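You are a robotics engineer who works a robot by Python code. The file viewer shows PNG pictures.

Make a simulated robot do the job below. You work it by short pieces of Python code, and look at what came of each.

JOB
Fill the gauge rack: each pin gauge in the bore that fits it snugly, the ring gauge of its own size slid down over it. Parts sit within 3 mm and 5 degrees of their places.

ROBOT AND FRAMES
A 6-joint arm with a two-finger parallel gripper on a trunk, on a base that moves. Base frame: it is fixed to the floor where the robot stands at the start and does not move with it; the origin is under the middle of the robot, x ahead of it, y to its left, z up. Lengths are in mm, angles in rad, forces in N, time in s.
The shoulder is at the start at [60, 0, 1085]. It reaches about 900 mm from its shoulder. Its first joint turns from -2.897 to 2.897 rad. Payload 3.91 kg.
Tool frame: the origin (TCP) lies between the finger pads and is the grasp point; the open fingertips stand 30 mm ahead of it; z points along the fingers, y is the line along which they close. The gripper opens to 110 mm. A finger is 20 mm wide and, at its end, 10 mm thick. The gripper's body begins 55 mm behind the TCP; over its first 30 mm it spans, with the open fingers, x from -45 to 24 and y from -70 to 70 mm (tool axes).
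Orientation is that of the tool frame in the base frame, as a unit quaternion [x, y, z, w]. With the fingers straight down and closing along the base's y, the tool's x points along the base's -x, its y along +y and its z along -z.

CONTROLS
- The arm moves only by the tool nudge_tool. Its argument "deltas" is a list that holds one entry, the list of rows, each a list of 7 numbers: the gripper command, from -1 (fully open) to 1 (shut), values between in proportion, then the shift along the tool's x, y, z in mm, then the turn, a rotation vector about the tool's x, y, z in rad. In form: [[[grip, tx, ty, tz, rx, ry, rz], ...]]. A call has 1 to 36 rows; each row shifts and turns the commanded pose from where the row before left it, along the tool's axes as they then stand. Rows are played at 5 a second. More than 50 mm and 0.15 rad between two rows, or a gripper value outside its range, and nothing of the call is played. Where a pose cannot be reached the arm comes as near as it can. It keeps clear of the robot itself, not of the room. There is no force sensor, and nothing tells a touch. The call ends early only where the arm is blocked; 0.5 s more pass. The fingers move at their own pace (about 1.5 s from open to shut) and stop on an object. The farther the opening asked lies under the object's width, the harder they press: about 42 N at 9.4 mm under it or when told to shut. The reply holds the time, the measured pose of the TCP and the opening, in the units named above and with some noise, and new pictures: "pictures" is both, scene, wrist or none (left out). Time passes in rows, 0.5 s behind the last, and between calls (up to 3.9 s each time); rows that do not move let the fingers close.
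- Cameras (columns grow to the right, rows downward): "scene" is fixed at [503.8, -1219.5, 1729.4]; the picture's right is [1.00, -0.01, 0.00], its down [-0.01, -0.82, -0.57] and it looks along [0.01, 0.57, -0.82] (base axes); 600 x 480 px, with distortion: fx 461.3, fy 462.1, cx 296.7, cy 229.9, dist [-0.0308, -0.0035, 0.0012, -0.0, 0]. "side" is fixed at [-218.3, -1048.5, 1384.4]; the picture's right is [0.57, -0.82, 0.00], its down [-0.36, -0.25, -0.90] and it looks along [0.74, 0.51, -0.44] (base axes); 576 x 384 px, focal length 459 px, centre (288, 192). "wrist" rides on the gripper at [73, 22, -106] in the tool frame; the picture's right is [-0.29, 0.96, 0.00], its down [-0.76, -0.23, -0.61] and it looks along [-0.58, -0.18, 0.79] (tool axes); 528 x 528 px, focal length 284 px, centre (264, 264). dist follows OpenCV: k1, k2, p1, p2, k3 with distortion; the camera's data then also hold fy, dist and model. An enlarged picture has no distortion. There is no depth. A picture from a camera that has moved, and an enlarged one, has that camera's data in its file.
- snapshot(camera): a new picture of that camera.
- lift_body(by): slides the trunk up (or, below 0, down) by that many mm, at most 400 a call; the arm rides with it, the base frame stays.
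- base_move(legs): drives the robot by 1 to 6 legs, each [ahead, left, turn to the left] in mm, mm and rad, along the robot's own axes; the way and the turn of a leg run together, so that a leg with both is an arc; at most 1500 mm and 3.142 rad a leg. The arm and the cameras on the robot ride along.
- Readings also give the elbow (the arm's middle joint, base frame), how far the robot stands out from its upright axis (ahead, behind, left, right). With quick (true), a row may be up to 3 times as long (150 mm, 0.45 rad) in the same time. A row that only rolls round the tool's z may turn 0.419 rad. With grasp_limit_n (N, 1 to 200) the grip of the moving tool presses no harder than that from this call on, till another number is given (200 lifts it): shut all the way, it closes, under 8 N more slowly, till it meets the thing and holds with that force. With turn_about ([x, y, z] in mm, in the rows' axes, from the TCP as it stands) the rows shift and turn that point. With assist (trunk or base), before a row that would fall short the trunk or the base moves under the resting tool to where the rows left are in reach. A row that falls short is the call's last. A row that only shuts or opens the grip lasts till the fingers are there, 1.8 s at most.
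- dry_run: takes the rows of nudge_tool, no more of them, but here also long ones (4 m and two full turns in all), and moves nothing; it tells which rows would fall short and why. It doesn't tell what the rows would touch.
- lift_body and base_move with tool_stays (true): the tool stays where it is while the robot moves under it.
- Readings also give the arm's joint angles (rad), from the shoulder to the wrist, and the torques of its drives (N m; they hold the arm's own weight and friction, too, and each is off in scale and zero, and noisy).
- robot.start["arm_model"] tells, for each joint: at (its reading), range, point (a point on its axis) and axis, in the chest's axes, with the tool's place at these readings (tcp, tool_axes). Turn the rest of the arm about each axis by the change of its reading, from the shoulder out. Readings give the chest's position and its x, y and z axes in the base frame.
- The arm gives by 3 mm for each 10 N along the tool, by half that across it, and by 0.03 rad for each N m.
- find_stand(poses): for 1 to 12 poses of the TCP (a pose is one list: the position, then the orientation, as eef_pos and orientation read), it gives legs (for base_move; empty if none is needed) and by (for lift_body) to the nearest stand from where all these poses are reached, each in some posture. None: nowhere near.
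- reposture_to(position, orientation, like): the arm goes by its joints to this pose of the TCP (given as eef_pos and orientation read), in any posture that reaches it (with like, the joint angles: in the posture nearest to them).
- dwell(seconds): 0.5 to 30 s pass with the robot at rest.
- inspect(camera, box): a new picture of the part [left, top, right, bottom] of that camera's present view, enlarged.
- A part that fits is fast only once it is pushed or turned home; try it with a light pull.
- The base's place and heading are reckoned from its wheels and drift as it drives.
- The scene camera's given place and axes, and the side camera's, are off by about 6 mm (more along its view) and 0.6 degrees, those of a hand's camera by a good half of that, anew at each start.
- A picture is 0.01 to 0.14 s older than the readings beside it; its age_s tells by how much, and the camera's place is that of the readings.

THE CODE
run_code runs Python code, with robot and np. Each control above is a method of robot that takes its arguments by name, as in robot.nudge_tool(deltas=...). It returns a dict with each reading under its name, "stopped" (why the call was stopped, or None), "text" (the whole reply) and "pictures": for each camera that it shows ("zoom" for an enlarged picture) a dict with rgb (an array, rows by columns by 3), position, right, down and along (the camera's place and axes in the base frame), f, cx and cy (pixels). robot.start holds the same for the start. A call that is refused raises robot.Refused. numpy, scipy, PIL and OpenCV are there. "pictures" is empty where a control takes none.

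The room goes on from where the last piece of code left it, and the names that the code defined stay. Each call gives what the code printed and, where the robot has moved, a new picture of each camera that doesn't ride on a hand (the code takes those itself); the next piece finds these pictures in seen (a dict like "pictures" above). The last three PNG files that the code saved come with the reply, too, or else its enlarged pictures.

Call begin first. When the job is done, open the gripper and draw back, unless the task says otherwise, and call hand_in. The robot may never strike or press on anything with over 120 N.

Request:
begin()

```text
The code runs in /workdir/runs/start0.
t: 0.0
eef_pos: [112.5, -401.9, 1136.9]
orientation: [0.0, 1.0, 0.0, -0.001]
opening: 110.4
joint angles: [1.44, 0.314, 0.0, 1.463, 0.0, 1.365, -1.44]
joint torques: [-0.07, -6.93, -0.08, -7.56, -0.06, -0.18, 0.1]
elbow: [72.2, -82.9, 1437.8]
trunk travel left (down, up): [-525.0, 65.0]
robot x, y, heading: [-1.5, 2.2, 0.003]
stands out: [296.0, 296.0, 296.0, 473.0]
chest position: [-0.7, -0.7, 1085.7]
chest axes: [[1.0, 0.0, 0.0002], [0.0, 1.0, 0.0004], [-0.0002, -0.0004, 1.0]]
at 0 s; pictures: scene, side
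```

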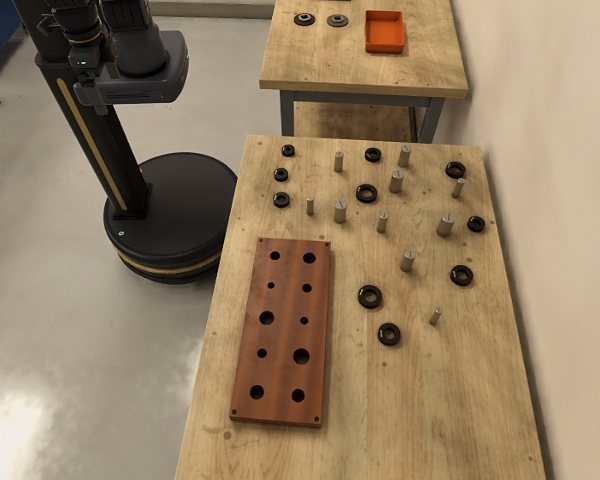

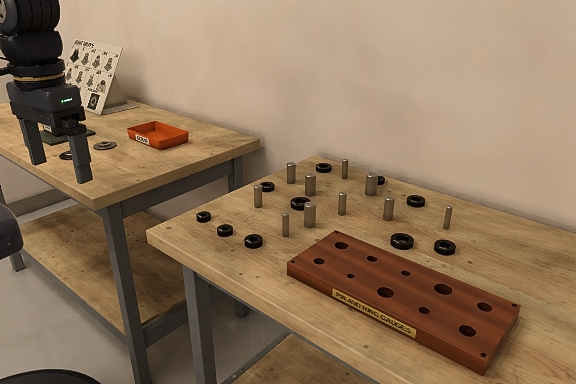

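```python
import pprint
for k,v in robot.start.items():
    if k!='pictures': pprint.pprint({k:v}, width=200)
for k,v in robot.start['pictures'].items():
    print(k,{a:b for a,b in v.items() if a!='rgb'})
r=robot.inspect(camera='scene',box=[260,130,500,360])
r=robot.inspect(camera='scene',box=[190,230,390,430])
r=robot.inspect(camera='side',box=[180,140,530,380])
print({a:b for a,b in r['pictures']['zoom'].items() if a!='rgb'}, r['pictures']['zoom']['rgb'].shape)
```

```text
{'stopped': None}
{'text': 't: 0.0\n'
         'eef_pos: [112.5, -401.9, 1136.9]\n'
         'orientation: [0.0, 1.0, 0.0, -0.001]\n'
         'opening: 110.4\n'
         'joint angles: [1.44, 0.314, 0.0, 1.463, 0.0, 1.365, -1.44]\n'
         'joint torques: [-0.07, -6.93, -0.08, -7.56, -0.06, -0.18, 0.1]\n'
         'elbow: [72.2, -82.9, 1437.8]\n'
         'trunk travel left (down, up): [-525.0, 65.0]\n'
         'robot x, y, heading: [-1.5, 2.2, 0.003]\n'
         'stands out: [296.0, 296.0, 296.0, 473.0]\n'
         'chest position: [-0.7, -0.7, 1085.7]\n'
         'chest axes: [[1.0, 0.0, 0.0002], [0.0, 1.0, 0.0004], [-0.0002, -0.0004, 1.0]]'}
{'t': 0.0}
{'eef_pos': [112.5, -401.9, 1136.9]}
{'orientation': [0.0, 1.0, 0.0, -0.001]}
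{'opening': 110.4}
{'joint angles': [1.44, 0.314, 0.0, 1.463, 0.0, 1.365, -1.44]}
{'joint torques': [-0.07, -6.93, -0.08, -7.56, -0.06, -0.18, 0.1]}
{'elbow': [72.2, -82.9, 1437.8]}
{'trunk travel left (down, up)': [-525.0, 65.0]}
{'robot x, y, heading': [-1.5, 2.2, 0.003]}
{'stands out': [296.0, 296.0, 296.0, 473.0]}
{'chest position': [-0.7, -0.7, 1085.7]}
{'chest axes': [[1.0, 0.0, 0.0002], [0.0, 1.0, 0.0004], [-0.0002, -0.0004, 1.0]]}
{'arm_model': {'at': [1.43955, 0.31346, 0.0, 1.46276, 0.0, 1.36537, -1.43955],
               'axis': [[-0.0002, -0.0004, -1.0],
                        [0.9914, 0.1308, -0.0002],
                        [0.0, 0.0, 0.0],
                        [0.9914, 0.1308, -0.0002],
                        [0.128, -0.9706, -0.2037],
                        [0.9914, 0.1308, -0.0002],
                        [-0.0002, -0.0003, -1.0]],
               'point': [[60.2, 0.3, -165.5], [60.2, 0.4, 0.1], [64.6, -33.0, 104.0], [71.2, -82.5, 355.7], [84.2, -180.8, 304.4], [113.4, -402.6, 257.9], [113.4, -402.6, 187.9]],
               'range': [[-2.86234, 2.86234], [-1.46608, 2.05949], [0.0, 0.0], [0.03491, 2.6529], [-2.86234, 2.86234], [-2.00713, 2.00713], [-3.00197, 3.00197]],
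               'slides': [False, False, False, False, False, False, False],
               'tcp': [113.4, -402.6, 52.9],
               'tool_axes': [[-1.0, 0.0, 0.0002], [0.0, 1.0, -0.0003], [-0.0002, -0.0003, -1.0]]}}
scene {'position': array([  503.8, -1219.5,  1729.4]), 'right': array([ 0.9999, -0.0117,  0.    ]), 'down': array([-0.0096, -0.8191, -0.5735]), 'along': array([ 0.0067,  0.5735, -0.8192]), 'f': 461.3, 'cx': 296.7, 'cy': 229.9, 'fy': 462.1, 'dist': array([-0.0308, -0.0035,  0.0012, -0.    ,  0.    ]), 'model': 'radial', 'age_s': 0.027}
wrist {'position': array([  41. , -382.4, 1241.9]), 'right': array([2.911e-01, 9.567e-01, 8.000e-04]), 'down': array([ 0.76  , -0.2318,  0.6072]), 'along': array([ 0.581 , -0.1762, -0.7946]), 'f': 284.1, 'cx': 264.0, 'cy': 264.0, 'age_s': 0.025}
side {'position': array([ -218.3, -1048.5,  1384.4]), 'right': array([ 0.5657, -0.8246,  0.    ]), 'down': array([-0.3599, -0.2469, -0.8997]), 'along': array([ 0.7419,  0.509 , -0.4365]), 'f': 459.0, 'cx': 288.0, 'cy': 192.0, 'age_s': 0.038}
{'position': array([ -218.3, -1048.5,  1384.4]), 'right': array([ 0.5657, -0.8246,  0.    ]), 'down': array([-0.3599, -0.2469, -0.8997]), 'along': array([ 0.7419,  0.509 , -0.4365]), 'f': 734.5, 'cx': 180.8, 'cy': 83.2, 'age_s': 0.038} (384, 576, 3)
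at 0 s; pictures: 002_zoom.png, 003_zoom.png, 004_zoom.png
```

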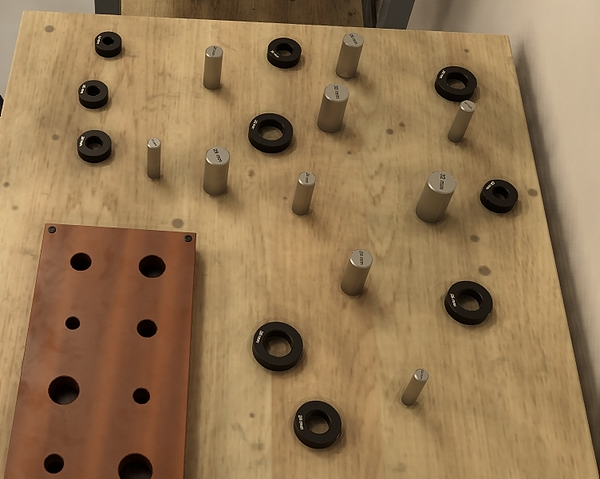

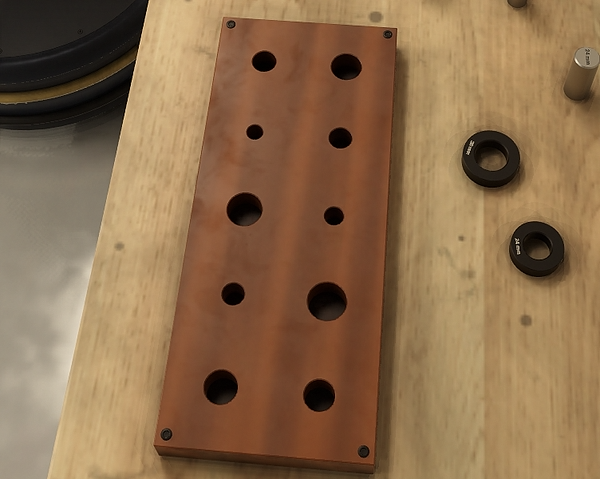

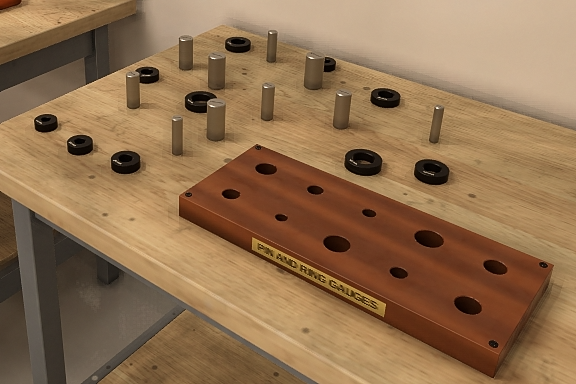

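```python
import cv2, json
from PIL import Image, ImageDraw
from scipy.spatial.transform import Rotation as Rot
np.set_printoptions(precision=2, suppress=True, linewidth=200)
def camR(c): 
    M=np.array([c['right'],c['down'],c['along']],float).T
    U,S,Vt=np.linalg.svd(M); return U@Vt
def ray(c,u,v):
    fx=c['f'];fy=c.get('fy',fx)
    if 'dist' in c and c['dist'] is not None:
        K=np.array([[fx,0,c['cx']],[0,fy,c['cy']],[0,0,1.]])
        x,y=cv2.undistortPoints(np.array([[[u,v]]],float),K,np.array(c['dist'],float))[0,0]
    else: x,y=(u-c['cx'])/fx,(v-c['cy'])/fy
    d=camR(c)@np.array([x,y,1.]); return np.array(c['position'],float),d/np.linalg.norm(d)
def onz(c,u,v,z):
    o,d=ray(c,u,v); return o+d*(z-o[2])/d[2]
def proj(c,P):
    P=np.atleast_2d(np.array(P,float)); q=(P-np.array(c['position']))@camR(c)
    x=q[:,0]/q[:,2];y=q[:,1]/q[:,2]
    if 'dist' in c and c['dist'] is not None:
        k1,k2,p1,p2,k3=c['dist'];r2=x*x+y*y;s=1+k1*r2+k2*r2**2+k3*r2**3
        x,y=x*s+2*p1*x*y+p2*(r2+2*x*x),y*s+p1*(r2+2*y*y)+2*p2*x*y
    return np.stack([c['cx']+c['f']*x,c['cy']+c.get('fy',c['f'])*y],1)
def tri(rays):
    A=np.zeros((3,3));b=np.zeros(3)
    for o,d in rays:
        M=np.eye(3)-np.outer(d,d);A+=M;b+=M@o
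    p=np.linalg.solve(A,b)
    return p,[np.linalg.norm(np.cross(p-o,d)) for o,d in rays]
S0=robot.start['pictures']['scene'];D0=robot.start['pictures']['side']
for a,b in [((275,256),(319,261)),((309,258),(341,245)),((256,392),(467,331)),((298,396),(484,307)),((247,135),(146,232)),((482,147),(322,153)),((288,149),(204,215)),((389,333),(445,245))]:
    print(tri([ray(S0,*a),ray(D0,*b)]))
Image.fromarray(robot.start['pictures']['wrist']['rgb']).save('w.png')
r=robot.inspect(camera='scene',box=[265,135,385,231])
r=robot.inspect(camera='scene',box=[370,135,490,245])
```

```text
(array([ 460.82, -664.86,  846.57]), [np.float64(6.386125707514885), np.float64(6.386125707514934)])
(array([ 537.38, -673.16,  848.44]), [np.float64(5.542446697935399), np.float64(5.54244669793549)])
(array([ 430.24, -966.9 ,  844.3 ]), [np.float64(4.19581525863607), np.float64(4.195815258636224)])
(array([ 509.43, -975.06,  843.81]), [np.float64(4.157429736715288), np.float64(4.157429736715111)])
(array([ 371.71, -237.46,  813.24]), [np.float64(7.465047546640391), np.float64(7.46504754664045)])
(array([1015.1 , -335.23,  841.46]), [np.float64(3.858031341816709), np.float64(3.8580313418170595)])
(array([ 489.52, -314.99,  831.62]), [np.float64(5.996882665446827), np.float64(5.9968826654468)])
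(array([ 699.11, -847.46,  828.64]), [np.float64(2.851416543470483), np.float64(2.8514165434705148)])
at 0 s; pictures: w.png
```

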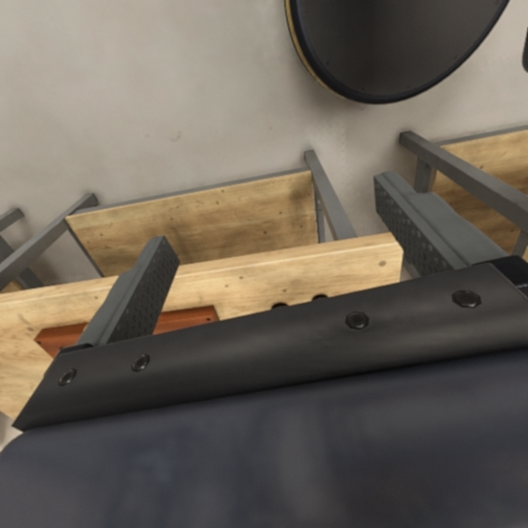

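```python
pins_px=[(338,170),(403,165),(396,191),(456,196),(310,214),(340,222),(381,232),(443,234),(406,270),(433,324)]
rings_px=[(288,149),(281,173),(282,198),(373,153),(367,191),(455,168),(477,222),(462,273),(370,295),(389,333)]
bores_px=[(275,256),(309,258),(271,285),(307,288),(266,318),(304,321),(262,353),(301,356),(256,392),(298,396)]
for p in pins_px: print('pin',p,onz(S0,*p,815))
for p in rings_px: print('ring',p,onz(S0,*p,830))
for p in bores_px: print('bore',p,onz(S0,*p,846))
for p in [(247,135),(482,147),(175,479),(545,479)]: print('tab',p,onz(S0,*p,815))
r=robot.inspect(camera='scene',box=[265,135,385,231])
r=robot.inspect(camera='scene',box=[370,135,490,245])
r=robot.inspect(camera='scene',box=[350,240,480,350])
```

```text
pin (338, 170) [ 623.6  -386.12  815.  ]
pin (403, 165) [ 799.87 -369.72  815.  ]
pin (396, 191) [ 768.54 -460.13  815.  ]
pin (456, 196) [ 920.64 -478.08  815.  ]
pin (310, 214) [ 544.83 -531.69  815.  ]
pin (340, 222) [ 617.63 -557.    815.  ]
pin (381, 232) [ 714.75 -587.87  815.  ]
pin (443, 234) [ 864.07 -595.38  815.  ]
pin (406, 270) [ 759.72 -693.84  815.  ]
pin (433, 324) [ 798.   -826.18  815.  ]
ring (288, 149) [ 490.66 -321.7   830.  ]
ring (281, 173) [ 472.35 -408.6   830.  ]
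ring (282, 198) [ 475.53 -492.17  830.  ]
ring (373, 153) [ 720.16 -339.12  830.  ]
ring (367, 191) [ 690.57 -471.86  830.  ]
ring (455, 168) [ 931.4  -395.37  830.  ]
ring (477, 222) [ 947.94 -571.41  830.  ]
ring (462, 273) [ 880.53 -711.79  830.  ]
ring (370, 295) [ 668.09 -763.68  830.  ]
ring (389, 333) [ 698.5 -851.1  830. ]
bore (275, 256) [ 461.4 -672.   846. ]
bore (309, 258) [ 537.71 -678.15  846.  ]
bore (271, 285) [ 453.88 -745.28  846.  ]
bore (307, 288) [ 531.38 -753.44  846.  ]
bore (266, 318) [ 445.08 -821.83  846.  ]
bore (304, 321) [ 523.37 -829.37  846.  ]
bore (262, 353) [ 439.1  -896.15  846.  ]
bore (301, 356) [ 515.95 -903.08  846.  ]
bore (256, 392) [ 430.09 -971.71  846.  ]
bore (298, 396) [ 509.03 -979.94  846.  ]
tab (247, 135) [ 374.31 -249.96  815.  ]
tab (482, 147) [1031.34 -303.31  815.  ]
tab (175, 479) [  289.53 -1113.84   815.  ]
tab (545, 479) [  947.23 -1124.49   815.  ]
at 0 s; pictures: 007_zoom.png, 008_zoom.png, 009_zoom.png
```

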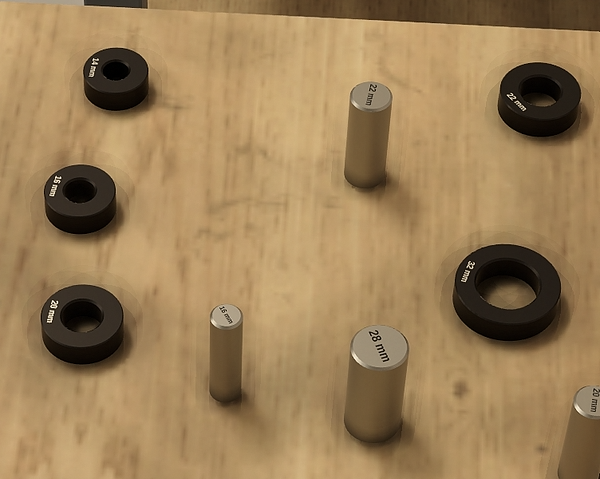

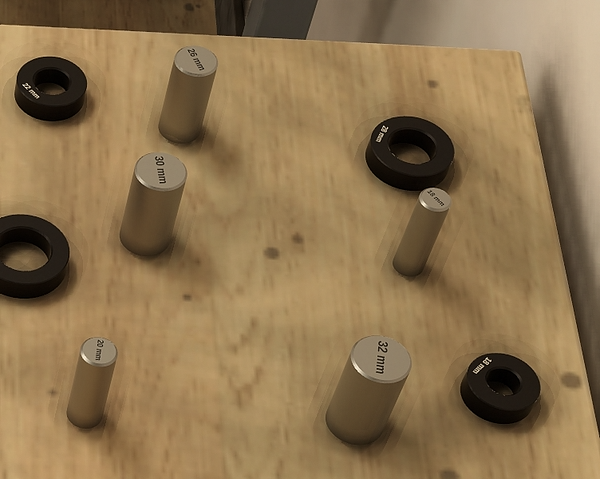

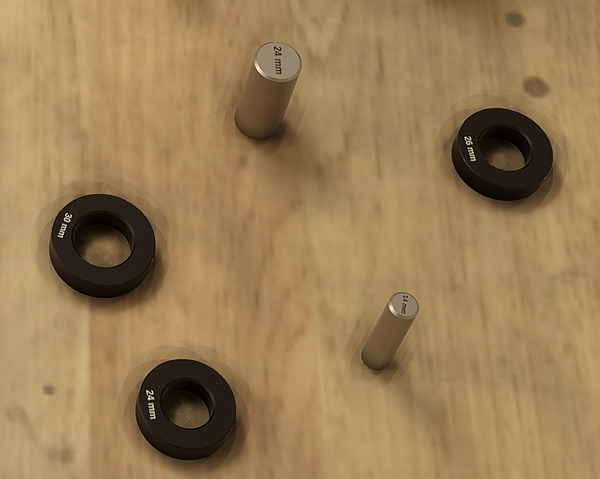

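```python
import time
PIN={22:(624,-386),26:(800,-370),30:(769,-460),18:(921,-478),16:(545,-532),28:(618,-557),20:(715,-588),32:(864,-595),24:(760,-694),14:(798,-826)}
RING={14:(491,-322),16:(472,-409),20:(476,-492),22:(720,-339),32:(691,-472),28:(931,-395),18:(948,-571),26:(881,-712),30:(668,-764),24:(699,-851)}
R0=np.array([[-1,0,0],[0,1,0],[0,0,-1.]])
def Rz(a): return Rot.from_rotvec([0,0,a]).as_matrix()
def Ry(a): return Rot.from_rotvec([0,a,0]).as_matrix()
def ori(yaw=0,tilt=0):  # degrees; tilt>0: fingers point ahead (away from the robot)
    return Rz(np.radians(yaw))@Ry(-np.radians(tilt))@R0
def quat(R): return Rot.from_matrix(R).as_quat().tolist()
print(ori(0,45))
for nm,p in [('r18',RING[18]),('r28',RING[28]),('r26',RING[26]),('p32',PIN[32]),('p14',PIN[14])]:
    for t in (0,20,35,50):
        try:
            r=robot.find_stand(poses=[[p[0],p[1],850]+quat(ori(-5,t))])
            print(nm,t,r['text'][:200].replace('\n',' | '))
        except Exception as e: print(nm,t,e)
for p in [(260,83),(467,92)]: print('tab2',p,onz(S0,*p,815))
r=robot.inspect(camera='side',box=[0,200,330,384])
r=robot.inspect(camera='scene',box=[60,100,330,320])
```

```text
[[-0.71  0.    0.71]
 [ 0.    1.    0.  ]
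 [-0.71  0.   -0.71]]
r18 0 legs: None | by: None
r18 20 legs: None | by: None
r18 35 legs: None | by: None
r18 50 legs: [[75.0, -525.0, 0.0]] | by: -100.0
r28 0 legs: None | by: None
r28 20 legs: None | by: None
r28 35 legs: None | by: None
r28 50 legs: [[150.0, -75.0, 0.0]] | by: -100.0
r26 0 legs: None | by: None
r26 20 legs: None | by: None
r26 35 legs: [[75.0, -600.0, 0.0]] | by: 0.0
r26 50 legs: [[75.0, -600.0, 0.0]] | by: -100.0
p32 0 legs: None | by: None
p32 20 legs: [[75.0, -525.0, 0.0]] | by: 0.0
p32 35 legs: [[75.0, -525.0, 0.0]] | by: 0.0
p32 50 legs: [[75.0, -525.0, 0.0]] | by: -100.0
p14 0 legs: None | by: None
p14 20 legs: [[75.0, -600.0, 0.0]] | by: 0.0
p14 35 legs: [[75.0, -600.0, 0.0]] | by: 0.0
p14 50 legs: [[75.0, -600.0, 0.0]] | by: 0.0
tab2 (260, 83) [403.   -17.59 815.  ]
tab2 (467, 92) [1043.67  -65.7   815.  ]
at 0 s; pictures: scene, side, 030_zoom.png, 031_zoom.png
```

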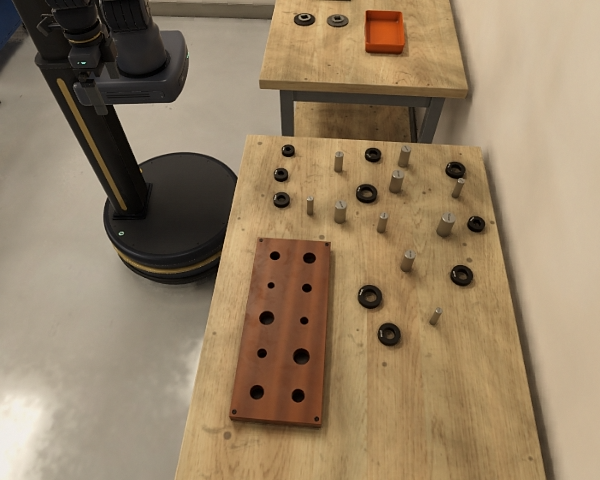

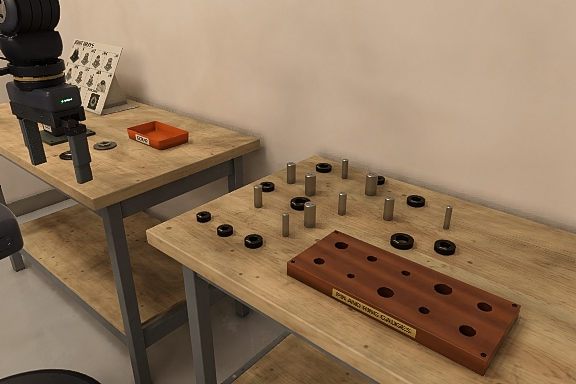

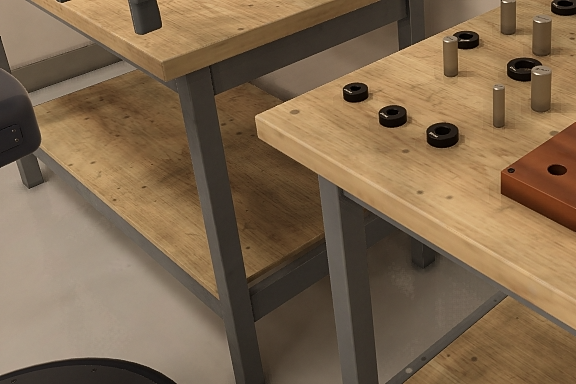

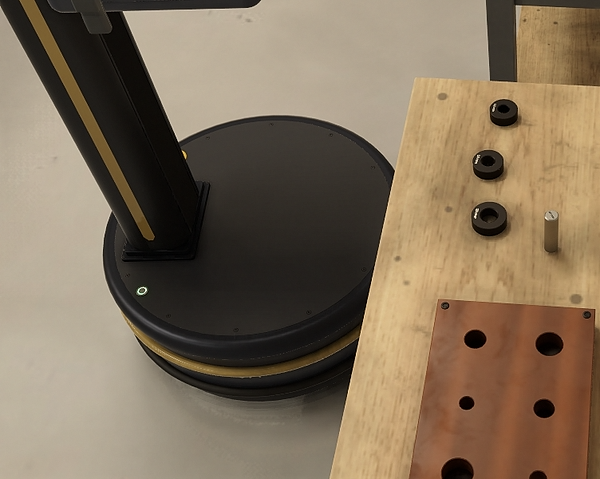

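```python
W0=robot.start['pictures']['wrist']
r=robot.inspect(camera='wrist',box=[0,60,420,340])
Z=r['pictures']['zoom'];print({a:b for a,b in Z.items() if a!='rgb'},Z['rgb'].shape)
for p in [(305,152),(313,151),(88,194),(95,195)]: print('foot',p,onz(W0,*p,0))
for p in [(400,236),(0,294)]: print('edge',p,onz(W0,*p,815))
for z in (150,200,250):
  for p in [(78,211),(312,170)]: print('shelf',z,p,onz(W0,*p,z))
AM=robot.start['arm_model']
def fk(q):
    R=np.eye(3);t=np.zeros(3);pts=[]
    for i in range(7):
        ax=np.array(AM['axis'][i],float);p=np.array(AM['point'][i],float)
        pts.append(R@p+t)
        if np.linalg.norm(ax)<.5: continue
        Ri=Rot.from_rotvec(ax/np.linalg.norm(ax)*(q[i]-AM['at'][i])).as_matrix()
        t=R@(p-Ri@p)+t;R=R@Ri
    return R@np.array(AM['tcp'])+t, R@np.array(AM['tool_axes']).T, np.array(pts)
print(fk([0,0,0,0,0,0,0]))
print(fk([0,0.3,0,1.46,0,1.38,0]))
```

```text
{'position': array([  41. , -382.4, 1241.9]), 'right': array([0.29, 0.96, 0.  ]), 'down': array([ 0.76, -0.23,  0.61]), 'along': array([ 0.58, -0.18, -0.79]), 'f': 357.1, 'cx': 331.9, 'cy': 331.9, 'age_s': 0.025} (528, 528, 3)
foot (305, 152) [ 429.53 -318.41    0.  ]
foot (313, 151) [ 435.36 -285.27    0.  ]
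foot (88, 194) [  321.57 -1318.07     0.  ]
foot (95, 195) [  335.19 -1290.23     0.  ]
edge (400, 236) [ 363.66 -230.12  815.  ]
edge (0, 294) [  269.14 -1018.58   815.  ]
shelf 150 (78, 211) [  339.89 -1295.09   150.  ]
shelf 150 (312, 170) [ 456.51 -314.22  150.  ]
shelf 200 (78, 211) [  326.21 -1253.29   200.  ]
shelf 200 (312, 170) [ 437.48 -317.34  200.  ]
shelf 250 (78, 211) [  312.52 -1211.5    250.  ]
shelf 250 (312, 170) [ 418.46 -320.46  250.  ]
(array([ 60.43,   0.68, 905.19]), array([[ 1.,  0.,  0.],
       [-0.,  1.,  0.],
       [-0., -0.,  1.]]), array([[  60.2 ,    0.3 , -165.5 ],
       [  60.2 ,    0.34,    0.1 ],
       [  60.27,    0.35,  109.33],
       [  30.3 ,    0.46,  364.18],
       [  60.36,    0.53,  471.69],
       [  60.38,    0.56,  700.19],
       [  60.42,    0.6 ,  770.19]]))
(array([463.86,   0.36,  59.01]), array([[-1.,  0.,  0.],
       [-0.,  1., -0.],
       [-0., -0., -1.]]), array([[  60.2 ,    0.3 , -165.5 ],
       [  60.2 ,    0.34,    0.1 ],
       [  92.54,    0.34,  104.43],
       [ 139.23,    0.45,  356.75],
       [ 239.18,    0.46,  307.01],
       [ 463.59,    0.38,  264.01],
       [ 463.66,    0.37,  194.01]]))
at 0 s; pictures: 033_zoom.png
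```

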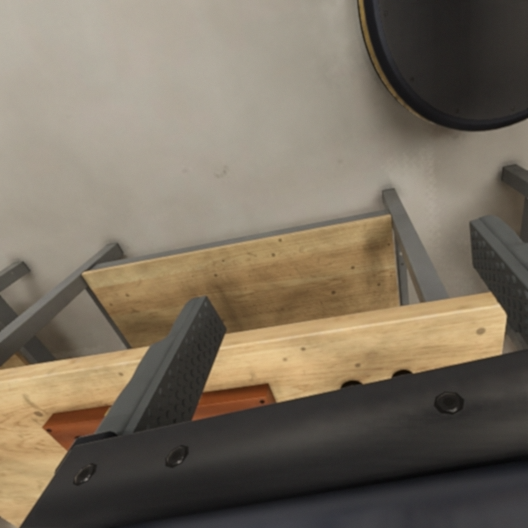

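```python
LAST=dict(robot.start)
def upd(r):
    global LAST
    LAST=r
    if r.get('stopped'): print('STOPPED:',r['stopped'])
    return r
def pose(r=None):
    r=r or LAST
    return np.array(r['eef_pos'],float),Rot.from_quat(r['orientation']).as_matrix()
def show(r=None):
    r=r or LAST
    print('t',r['t'],'pos',r['eef_pos'],'q',r['orientation'],'open',r['opening'],'J',r['joint angles'],'T',r['joint torques'],'chest',r['chest position'],'base',r['robot x, y, heading'])
r=upd(robot.reposture_to(position=[420,-60,1137],orientation=quat(ori(0,0)),like=[0.16,0.2,0,1.6,0,1.35,-0.16]))
print(r['text'])
for i in range(6):
    r=upd(robot.dwell(seconds=0.5));show()
r=robot.snapshot(camera='wrist');print(r['text'],r.keys())
Image.fromarray(r['pictures']['wrist']['rgb']).save('w.png')
```

```text
t: 3.1
eef_pos: [419.6, -60.1, 1137.7]
orientation: [0.0, 1.0, -0.001, -0.001]
opening: 110.4
joint angles: [0.164, 0.204, 0.0, 1.593, 0.0, 1.344, -0.164]
joint torques: [0.25, -5.4, -0.03, -7.65, 0.05, -0.15, 0.04]
elbow: [106.1, -9.2, 1445.8]
trunk travel left (down, up): [-525.0, 65.0]
robot x, y, heading: [-1.5, 2.2, 0.003]
stands out: [466.0, 296.0, 296.0, 296.0]
chest position: [0.9, -0.4, 1085.5]
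chest axes: [[1.0, 0.0, -0.0004], [0.0, 1.0, -0.0003], [0.0004, 0.0003, 1.0]]
t 3.6 pos [419.7, -60.3, 1137.7] q [0.0, 1.0, 0.0, -0.001] open 110.4 J [0.166, 0.204, 0.0, 1.593, 0.0, 1.344, -0.166] T [-0.03, -5.43, -0.1, -7.41, -0.02, -0.14, 0.09] chest [0.9, -0.4, 1085.5] base [-1.5, 2.2, 0.003]
t 4.1 pos [419.7, -60.3, 1137.7] q [0.0, 1.0, 0.0, -0.001] open 110.4 J [0.166, 0.204, 0.0, 1.593, 0.0, 1.344, -0.166] T [-0.12, -5.79, -0.29, -7.34, 0.0, -0.15, 0.1] chest [0.9, -0.4, 1085.5] base [-1.5, 2.2, 0.003]
t 4.6 pos [419.7, -60.3, 1137.7] q [0.0, 1.0, 0.0, -0.001] open 110.4 J [0.166, 0.204, 0.0, 1.593, 0.0, 1.344, -0.166] T [-0.18, -5.7, -0.09, -7.63, -0.05, -0.11, 0.1] chest [0.9, -0.4, 1085.5] base [-1.5, 2.2, 0.003]
t 5.1 pos [419.7, -60.3, 1137.7] q [0.0, 1.0, 0.0, -0.001] open 110.4 J [0.166, 0.204, 0.0, 1.593, 0.0, 1.344, -0.166] T [-0.17, -5.49, -0.16, -7.28, -0.04, -0.13, 0.1] chest [0.9, -0.4, 1085.5] base [-1.5, 2.2, 0.003]
t 5.6 pos [419.7, -60.3, 1137.7] q [0.0, 1.0, 0.0, -0.001] open 110.4 J [0.166, 0.204, 0.0, 1.593, 0.0, 1.344, -0.166] T [-0.2, -5.65, -0.08, -7.43, -0.01, -0.15, 0.11] chest [0.9, -0.4, 1085.5] base [-1.5, 2.2, 0.003]
t 6.2 pos [419.7, -60.3, 1137.7] q [0.0, 1.0, 0.0, -0.001] open 110.4 J [0.166, 0.204, 0.0, 1.593, 0.0, 1.344, -0.166] T [-0.26, -5.55, 0.07, -7.54, -0.04, -0.15, 0.11] chest [0.9, -0.4, 1085.5] base [-1.5, 2.2, 0.003]
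taken dict_keys(['stopped', 'text', 'taken', 'pictures'])
at 6 s; pictures: scene, side, w.png
```

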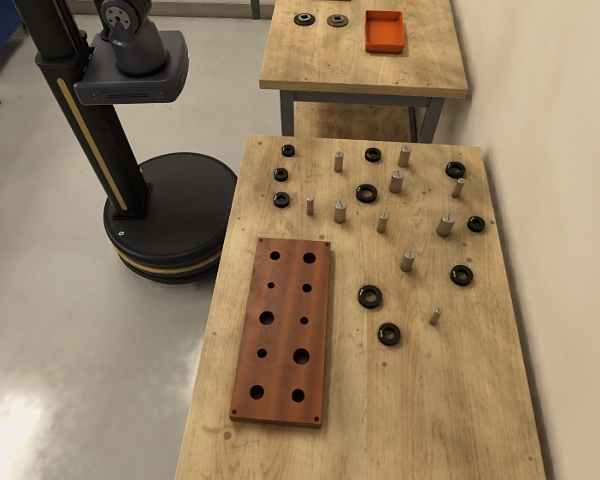

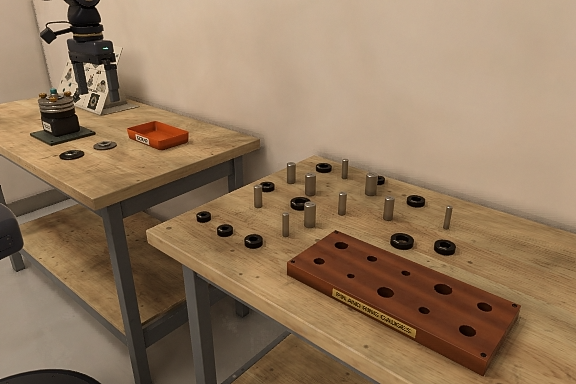

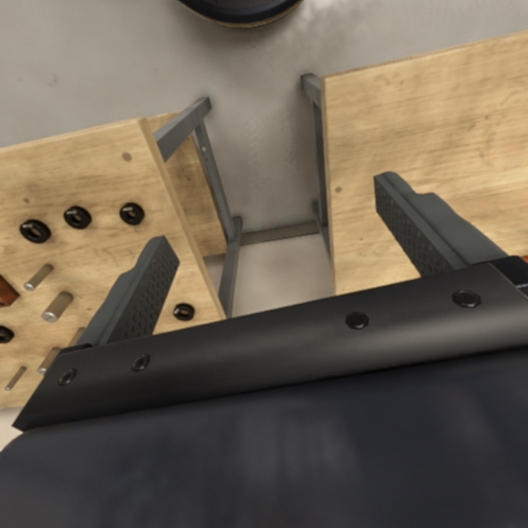

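```python
r=upd(robot.base_move(legs=[[0,-550,0],[0,0,-0.105]]));show()
r=robot.snapshot(camera='wrist');Wc=r['pictures']['wrist']
Image.fromarray(Wc['rgb']).save('w.png');print({a:b for a,b in Wc.items() if a!='rgb'})
```

```text
t 9.8 pos [409.5, -660.1, 1136.6] q [0.052, 0.999, 0.001, 0.0] open 110.4 J [0.166, 0.204, 0.0, 1.593, 0.002, 1.344, -0.168] T [-0.44, -5.66, -0.18, -7.6, -0.13, -0.12, 0.16] chest [-3.3, -556.0, 1084.2] base [-5.2, -558.6, -0.106]
{'position': array([ 338.9, -631.9, 1241.7]), 'right': array([0.39, 0.92, 0.  ]), 'down': array([ 0.73, -0.31,  0.61]), 'along': array([ 0.56, -0.24, -0.79]), 'f': 284.1, 'cx': 264.0, 'cy': 264.0, 'age_s': 0.049}
at 10 s; pictures: scene, side, w.png
```

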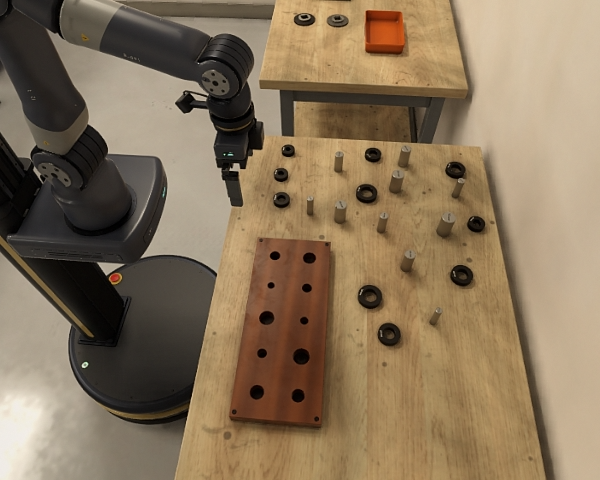

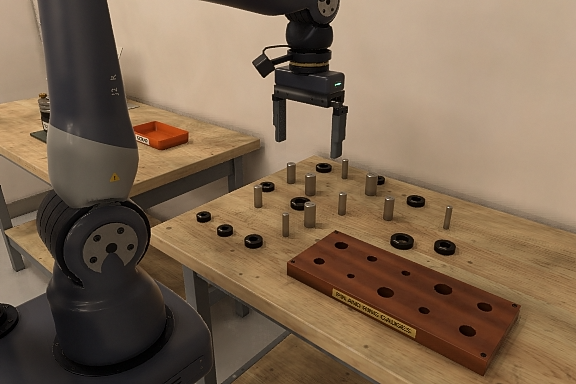

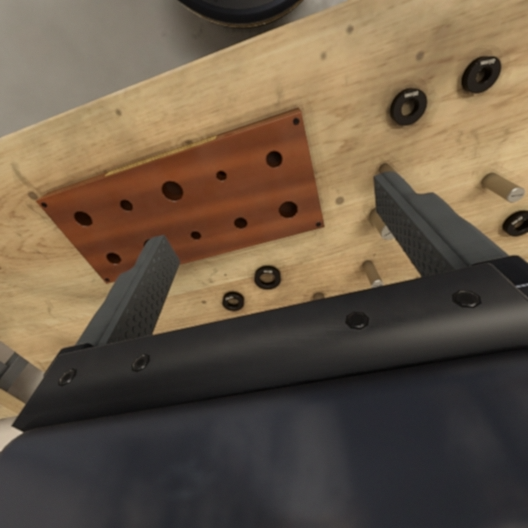

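```python
for z in (860,900,930):
    print(z,[onz(S0,*p,z)[:2] for p in [(166,180),(155,230),(160,215),(140,260)]])
print([onz(Wc,*p,815) for p in [(362,0),(0,137)]])
r=upd(robot.base_move(legs=[[80,12,0]]));show();print(r['text'])
r=robot.snapshot(camera='wrist');Wc=r['pictures']['wrist']
Image.fromarray(Wc['rgb']).save('w.png')
```

```text
860 [array([ 186.29, -455.02]), array([ 183.99, -607.17]), array([ 188.71, -564.07]), array([ 163.98, -687.62])]
900 [array([ 200.9 , -490.19]), array([ 198.7 , -635.34]), array([ 203.2 , -594.23]), array([ 179.61, -712.09])]
930 [array([ 211.86, -516.57]), array([ 209.74, -656.47]), array([ 214.08, -616.85]), array([ 191.34, -730.44])]
[array([ 343.14, -515.42,  815.  ]), array([  287.23, -1012.69,   815.  ])]
t 11.2 pos [491.7, -655.3, 1136.7] q [0.051, 0.999, 0.0, 0.0] open 110.4 J [0.166, 0.204, 0.0, 1.593, 0.0, 1.344, -0.166] T [-0.25, -5.48, -0.16, -7.62, -0.01, -0.09, 0.12] chest [78.1, -552.1, 1086.1] base [82.4, -553.0, -0.104]
t: 11.2
eef_pos: [491.7, -655.3, 1136.7]
orientation: [0.051, 0.999, 0.0, 0.0]
opening: 110.4
joint angles: [0.166, 0.204, 0.0, 1.593, 0.0, 1.344, -0.166]
joint torques: [-0.25, -5.48, -0.16, -7.62, -0.01, -0.09, 0.12]
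elbow: [179.6, -570.6, 1446.0]
trunk travel left (down, up): [-525.0, 65.0]
robot x, y, heading: [82.4, -553.0, -0.104]
stands out: [466.0, 296.0, 296.0, 296.0]
chest position: [78.1, -552.1, 1086.1]
chest axes: [[0.9948, -0.1022, -0.0005], [0.1022, 0.9948, -0.0003], [0.0005, 0.0003, 1.0]]
at 11 s; pictures: scene, side, w.png
```

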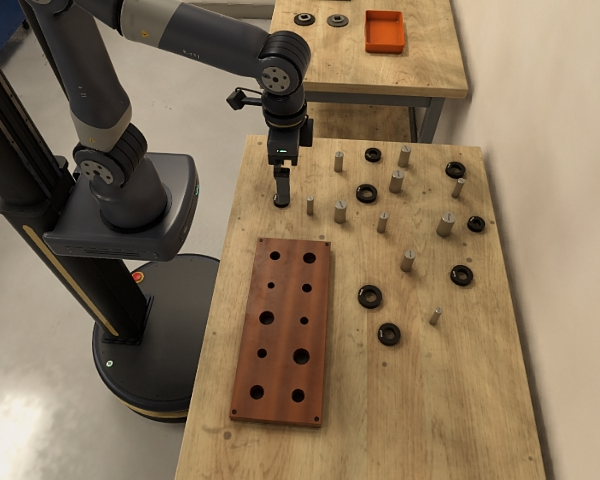

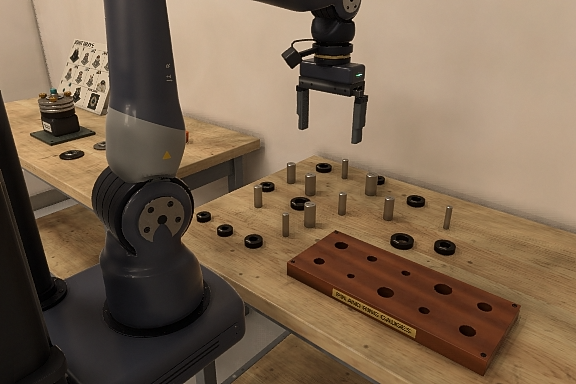

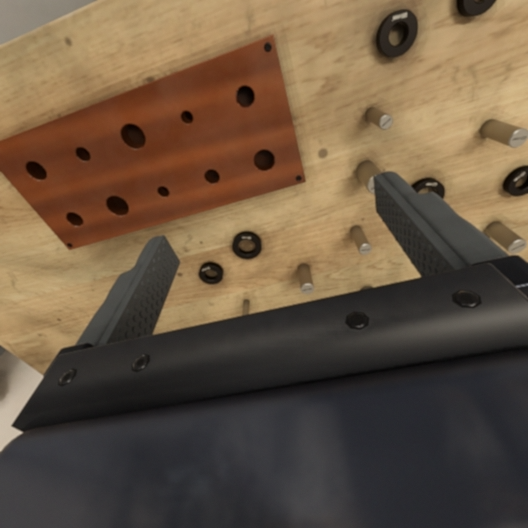

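```python
GRIP=-1.0
def g_of(w): return float(np.clip(1-2*w/110.,-1,1))
def mkrows(p0,R0_,p1,R1,g,step=35,rstep=0.12,ease=True):
    d=np.linalg.norm(p1-p0);rv=Rot.from_matrix(R0_.T@R1).as_rotvec();a=np.linalg.norm(rv)
    n=max(1,int(np.ceil(max(d/step,a/rstep))))
    ss=list(np.arange(1,n+1)/n)
    if ease and n>=2:
        w=np.array([.5]+[1]*(n-1)+[.5]);ss=list(np.cumsum(w)/w.sum())
    rows=[];p=p0.copy();R=R0_.copy()
    for s in ss:
        pn=p0+(p1-p0)*s;Rn=R0_@Rot.from_rotvec(rv*s).as_matrix()
        rows.append([g]+(R.T@(pn-p)).tolist()+Rot.from_matrix(R.T@Rn).as_rotvec().tolist())
        p,R=pn,Rn
    return rows
def play(rows,**kw):
    for i in range(0,len(rows),36):
        r=upd(robot.nudge_tool(deltas=[rows[i:i+36]],**kw))
        if r.get('stopped'): break
    return r
def err(p,R):
    pm,Rm=pose();return p-pm,Rot.from_matrix(R@Rm.T).as_rotvec()
p0,Ra=pose()
r=play([[GRIP,0,0,0,0,0,0]]);show()
r=play([[GRIP,0,0,0,0,0,0]]);show()
tp=np.array([520,-720,1050.]);tR=ori(0,0)
p0,Ra=pose();r=play(mkrows(p0,Ra,tp,tR,GRIP));show();print(err(tp,tR));print(r['text'])
for i in range(3):
    r=play([[GRIP,0,0,0,0,0,0]]);show()
for i in range(4):
    r=play([[GRIP,0.3,0.3,0.3,0,0,0]]);show()
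```

```text
t 11.4 pos [491.6, -655.3, 1136.8] q [0.051, 0.999, 0.0, 0.0] open 110.4 J [0.166, 0.204, 0.0, 1.593, 0.0, 1.344, -0.166] T [-0.19, -5.71, -0.01, -7.35, 0.0, -0.16, 0.12] chest [78.0, -552.0, 1086.1] base [82.4, -553.0, -0.104]
t 11.7 pos [491.6, -655.3, 1136.8] q [0.051, 0.999, 0.0, 0.0] open 110.4 J [0.166, 0.204, 0.0, 1.593, 0.0, 1.344, -0.166] T [-0.12, -5.76, 0.07, -7.54, -0.03, -0.15, 0.09] chest [78.0, -552.0, 1086.1] base [82.5, -553.0, -0.104]
t 13.9 pos [521.0, -719.5, 1053.5] q [-0.001, 1.0, 0.0, -0.002] open 110.4 J [0.295, 0.428, 0.0, 1.588, -0.003, 1.127, -0.396] T [-0.16, -8.21, -0.22, -6.55, -0.01, 0.0, 0.11] chest [78.2, -552.2, 1086.1] base [82.4, -553.0, -0.104]
(array([-1. , -0.5, -3.5]), array([ 0., -0., -0.]))
t: 13.9
eef_pos: [521.0, -719.5, 1053.5]
orientation: [-0.001, 1.0, 0.0, -0.002]
opening: 110.4
joint angles: [0.295, 0.428, 0.0, 1.588, -0.003, 1.127, -0.396]
joint torques: [-0.16, -8.21, -0.22, -6.55, -0.01, 0.0, 0.11]
elbow: [250.3, -607.6, 1427.0]
joints allow a turn about the tool's z of: [3.316, -2.618]
trunk travel left (down, up): [-525.0, 65.0]
robot x, y, heading: [82.4, -553.0, -0.104]
stands out: [507.0, 296.0, 296.0, 296.0]
chest position: [78.2, -552.2, 1086.1]
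chest axes: [[0.9948, -0.1022, -0.0006], [0.1022, 0.9948, -0.0002], [0.0006, 0.0001, 1.0]]
t 14.1 pos [521.0, -719.5, 1053.5] q [-0.001, 1.0, 0.0, -0.002] open 110.4 J [0.295, 0.428, 0.0, 1.588, -0.003, 1.127, -0.396] T [-0.22, -7.82, 0.0, -6.85, -0.05, -0.12, 0.09] chest [78.2, -552.2, 1086.1] base [82.4, -553.0, -0.104]
t 14.4 pos [521.0, -719.5, 1053.5] q [-0.001, 1.0, 0.0, -0.002] open 110.4 J [0.295, 0.428, 0.0, 1.588, -0.003, 1.127, -0.396] T [-0.3, -7.72, 0.0, -6.76, -0.03, -0.13, 0.11] chest [78.2, -552.2, 1086.1] base [82.4, -553.0, -0.104]
t 14.7 pos [521.0, -719.5, 1053.5] q [-0.001, 1.0, 0.0, -0.002] open 110.4 J [0.295, 0.428, 0.0, 1.588, -0.003, 1.127, -0.396] T [-0.26, -7.92, -0.24, -6.7, -0.04, -0.1, 0.14] chest [78.2, -552.2, 1086.1] base [82.4, -553.0, -0.104]
t 15.4 pos [520.2, -719.0, 1051.5] q [-0.001, 1.0, 0.0, -0.002] open 110.4 J [0.295, 0.426, 0.0, 1.59, -0.003, 1.127, -0.398] T [-0.05, -8.04, -0.19, -6.61, -0.05, -0.18, 0.12] chest [78.2, -552.2, 1086.1] base [82.4, -553.0, -0.104]
t 15.9 pos [518.9, -720.1, 1051.4] q [-0.001, 1.0, 0.0, -0.002] open 110.4 J [0.295, 0.424, 0.0, 1.592, -0.003, 1.126, -0.398] T [-0.03, -8.13, 0.05, -6.6, -0.01, -0.19, 0.08] chest [78.1, -552.2, 1086.1] base [82.4, -553.0, -0.104]
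t 16.4 pos [518.5, -720.0, 1051.0] q [-0.001, 1.0, 0.0, -0.002] open 110.4 J [0.295, 0.424, 0.0, 1.595, -0.003, 1.124, -0.398] T [0.04, -8.23, -0.11, -6.64, -0.05, -0.22, 0.08] chest [78.2, -552.2, 1086.1] base [82.4, -553.0, -0.104]
t 16.8 pos [519.1, -718.4, 1050.7] q [-0.001, 1.0, 0.0, -0.002] open 110.4 J [0.295, 0.424, 0.0, 1.597, -0.003, 1.122, -0.398] T [-0.06, -8.27, -0.04, -6.58, -0.05, -0.21, 0.07] chest [78.2, -552.2, 1086.1] base [82.4, -553.0, -0.104]
at 17 s; pictures: scene, side
```

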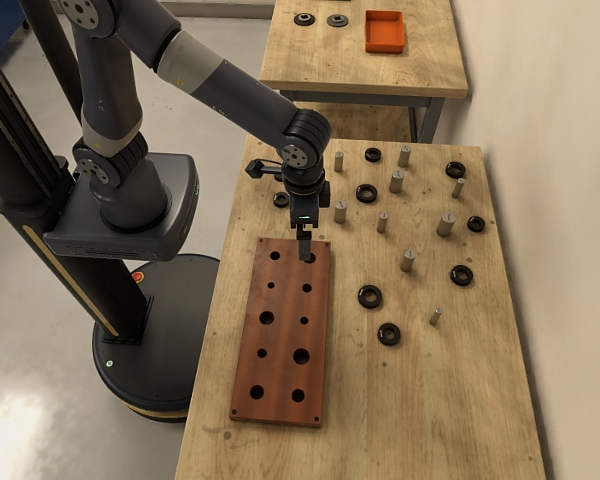

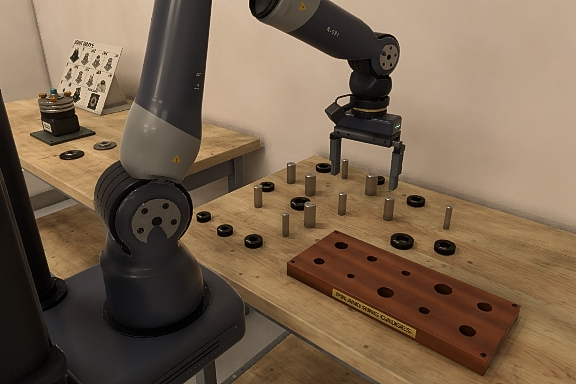

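```python
def snap(cam='wrist'):
    return robot.snapshot(camera=cam)['pictures'][cam]
def zoom(cam,box):
    return robot.inspect(camera=cam,box=[float(b) for b in box])['pictures']['zoom']
def save(img,name='a.png'):
    Image.fromarray(np.ascontiguousarray(img).astype(np.uint8)).save(name)
t0=time.time();W=snap();print(time.time()-t0)
save(W['rgb'],'w.png')
BORE0=np.array([onz(S0,*p,846) for p in bores_px])
uv=proj(W,BORE0);print(uv)
t0=time.time()
Z=zoom('wrist',[uv[3][0]-44,uv[3][1]-44,uv[3][0]+44,uv[3][1]+44]);print(time.time()-t0);save(Z['rgb'],'z1.png')
print({a:b for a,b in Z.items() if a!='rgb'},uv[3])
Z=zoom('wrist',[100,0,364,264]);save(Z['rgb'],'z2.png')
print({a:b for a,b in Z.items() if a!='rgb'})
print(repr(Z['right'].tolist()),Z['position'].tolist(),W['position'].tolist())
```

```text
0.9226200580596924
[[298.75  57.64]
 [309.01 146.49]
 [218.24  76.66]
 [238.83 161.77]
 [139.17  94.1 ]
 [171.73 174.83]
 [ 68.89 112.83]
 [110.3  187.12]
 [ -0.06 127.56]
 [ 50.24 199.86]]
0.6091258525848389
{'position': array([ 445.8, -698.3, 1155.3]), 'right': array([ 0.29,  0.96, -0.  ]), 'down': array([ 0.76, -0.23,  0.61]), 'along': array([ 0.58, -0.18, -0.8 ]), 'f': 1704.4, 'cx': 415.2, 'cy': 877.2, 'age_s': 0.036} [238.83 161.77]
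{'position': array([ 445.8, -698.3, 1155.3]), 'right': array([ 0.29,  0.96, -0.  ]), 'down': array([ 0.76, -0.23,  0.61]), 'along': array([ 0.58, -0.18, -0.8 ]), 'f': 568.1, 'cx': 328.0, 'cy': 528.0, 'age_s': 0.036}
[0.2897, 0.9571, -0.0029] [445.8, -698.3, 1155.3] [445.8, -698.3, 1155.3]
at 17 s; pictures: w.png, z1.png, z2.png
```

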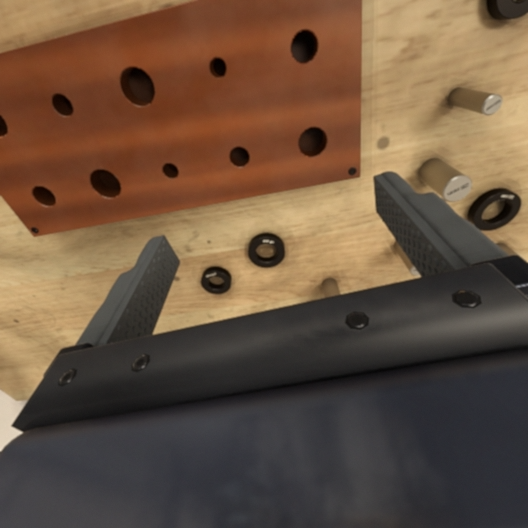

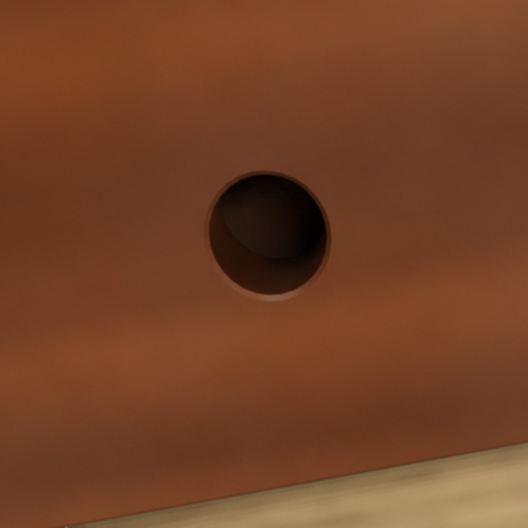

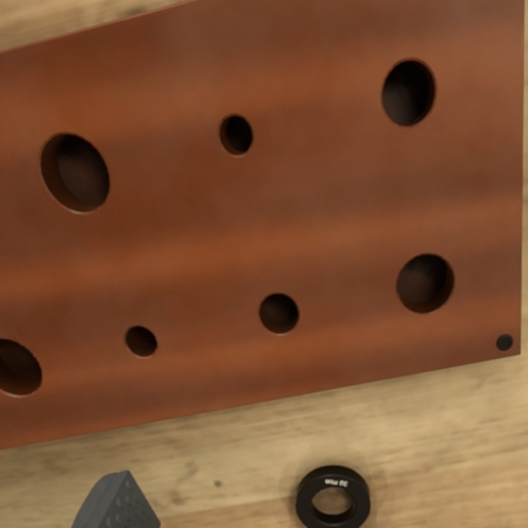

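```python
import pickle
CMDp=tp+tR@np.array([1.2,1.2,1.2]);CMDR=tR.copy()
LOG=[]
def go(p=None,R=None,g=None,step=35,rstep=0.12,settle=1,**kw):
    global CMDp,CMDR,GRIP
    p=CMDp.copy() if p is None else np.array(p,float);R=CMDR.copy() if R is None else R
    if g is not None: GRIP=g
    rows=mkrows(CMDp,CMDR,p,R,GRIP,step,rstep)+[[GRIP,0,0,0,0,0,0]]*settle
    r=play(rows,**kw)
    CMDp,CMDR=p,R
    e,er=err(p,R);LOG.append((p.copy(),R.copy(),{k:v for k,v in r.items() if k!='pictures'}))
    if r.get('stopped') or np.linalg.norm(e)>6 or np.linalg.norm(er)>0.03:
        print('OFF',e,er,r['text']);raise RuntimeError('off')
    return e,er
def hires(k=3,rows=2):
    s=528/k;img=np.zeros((528*rows,528*k,3),np.uint8)
    for j in range(rows):
        for i in range(k):
            Z=zoom('wrist',[i*s,j*s,(i+1)*s,(j+1)*s]);img[j*528:(j+1)*528,i*528:(i+1)*528]=Z['rgb']
            if i==0 and j==0: c=dict(Z)
    c['rgb']=img;c['f']=284.07*k;c['cx']=c['cy']=264.*k
    c['cmd']=(CMDp.copy(),CMDR.copy());c['read']={a:b for a,b in LAST.items() if a!='pictures'}
    return c
VIEWS=[]
for (x,y,z,yaw,t) in [(530,-720,980,0,0),(520,-820,980,0,0),(510,-930,980,0,0),(500,-930,940,-40,0),(480,-900,960,-90,0),(480,-800,940,-90,0),(480,-720,980,60,0),(470,-830,950,90,0)]:
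    e=go([x,y,z],ori(yaw,t));print(e,LAST['joint angles'])
    VIEWS.append(hires())
save(np.vstack([np.hstack([cv2.resize(v['rgb'],(528,352),interpolation=cv2.INTER_AREA) for v in VIEWS[i:i+2]]) for i in range(0,8,2)]))
```

```text
(array([ 1.4, -0.1,  0. ]), array([ 0., -0., -0.])) [0.288, 0.562, 0.0, 1.641, -0.003, 0.941, -0.391]
(array([ 2.1,  2.2, -0.9]), array([ 0., -0., -0.])) [0.503, 0.649, 0.0, 1.496, -0.003, 0.998, -0.604]
(array([-0.2,  0.4,  1.3]), array([-0., -0., -0.])) [0.682, 0.792, 0.0, 1.243, -0.003, 1.108, -0.785]
(array([ 1.7,  0.5, -0.2]), array([-0.,  0., -0.])) [0.7, 0.834, 0.0, 1.302, 0.002, 1.007, -0.106]
(array([0.9, 1.5, 0.7]), array([-0., -0.,  0.])) [0.688, 0.726, 0.0, 1.433, 0.0, 0.986, 0.782]
(array([ 1.9,  0.8, -1. ]), array([ 0., -0.,  0.])) [0.517, 0.632, 0.0, 1.686, -0.002, 0.827, 0.953]
(array([ 0. ,  1. , -0.9]), array([ 0.,  0., -0.])) [0.34, 0.466, 0.0, 1.799, 0.0, 0.873, -1.489]
(array([0.4, 0.9, 1.7]), array([-0., -0.,  0.])) [0.583, 0.635, 0.0, 1.644, -0.005, 0.862, -2.251]
at 33 s; pictures: scene, side, a.png
```

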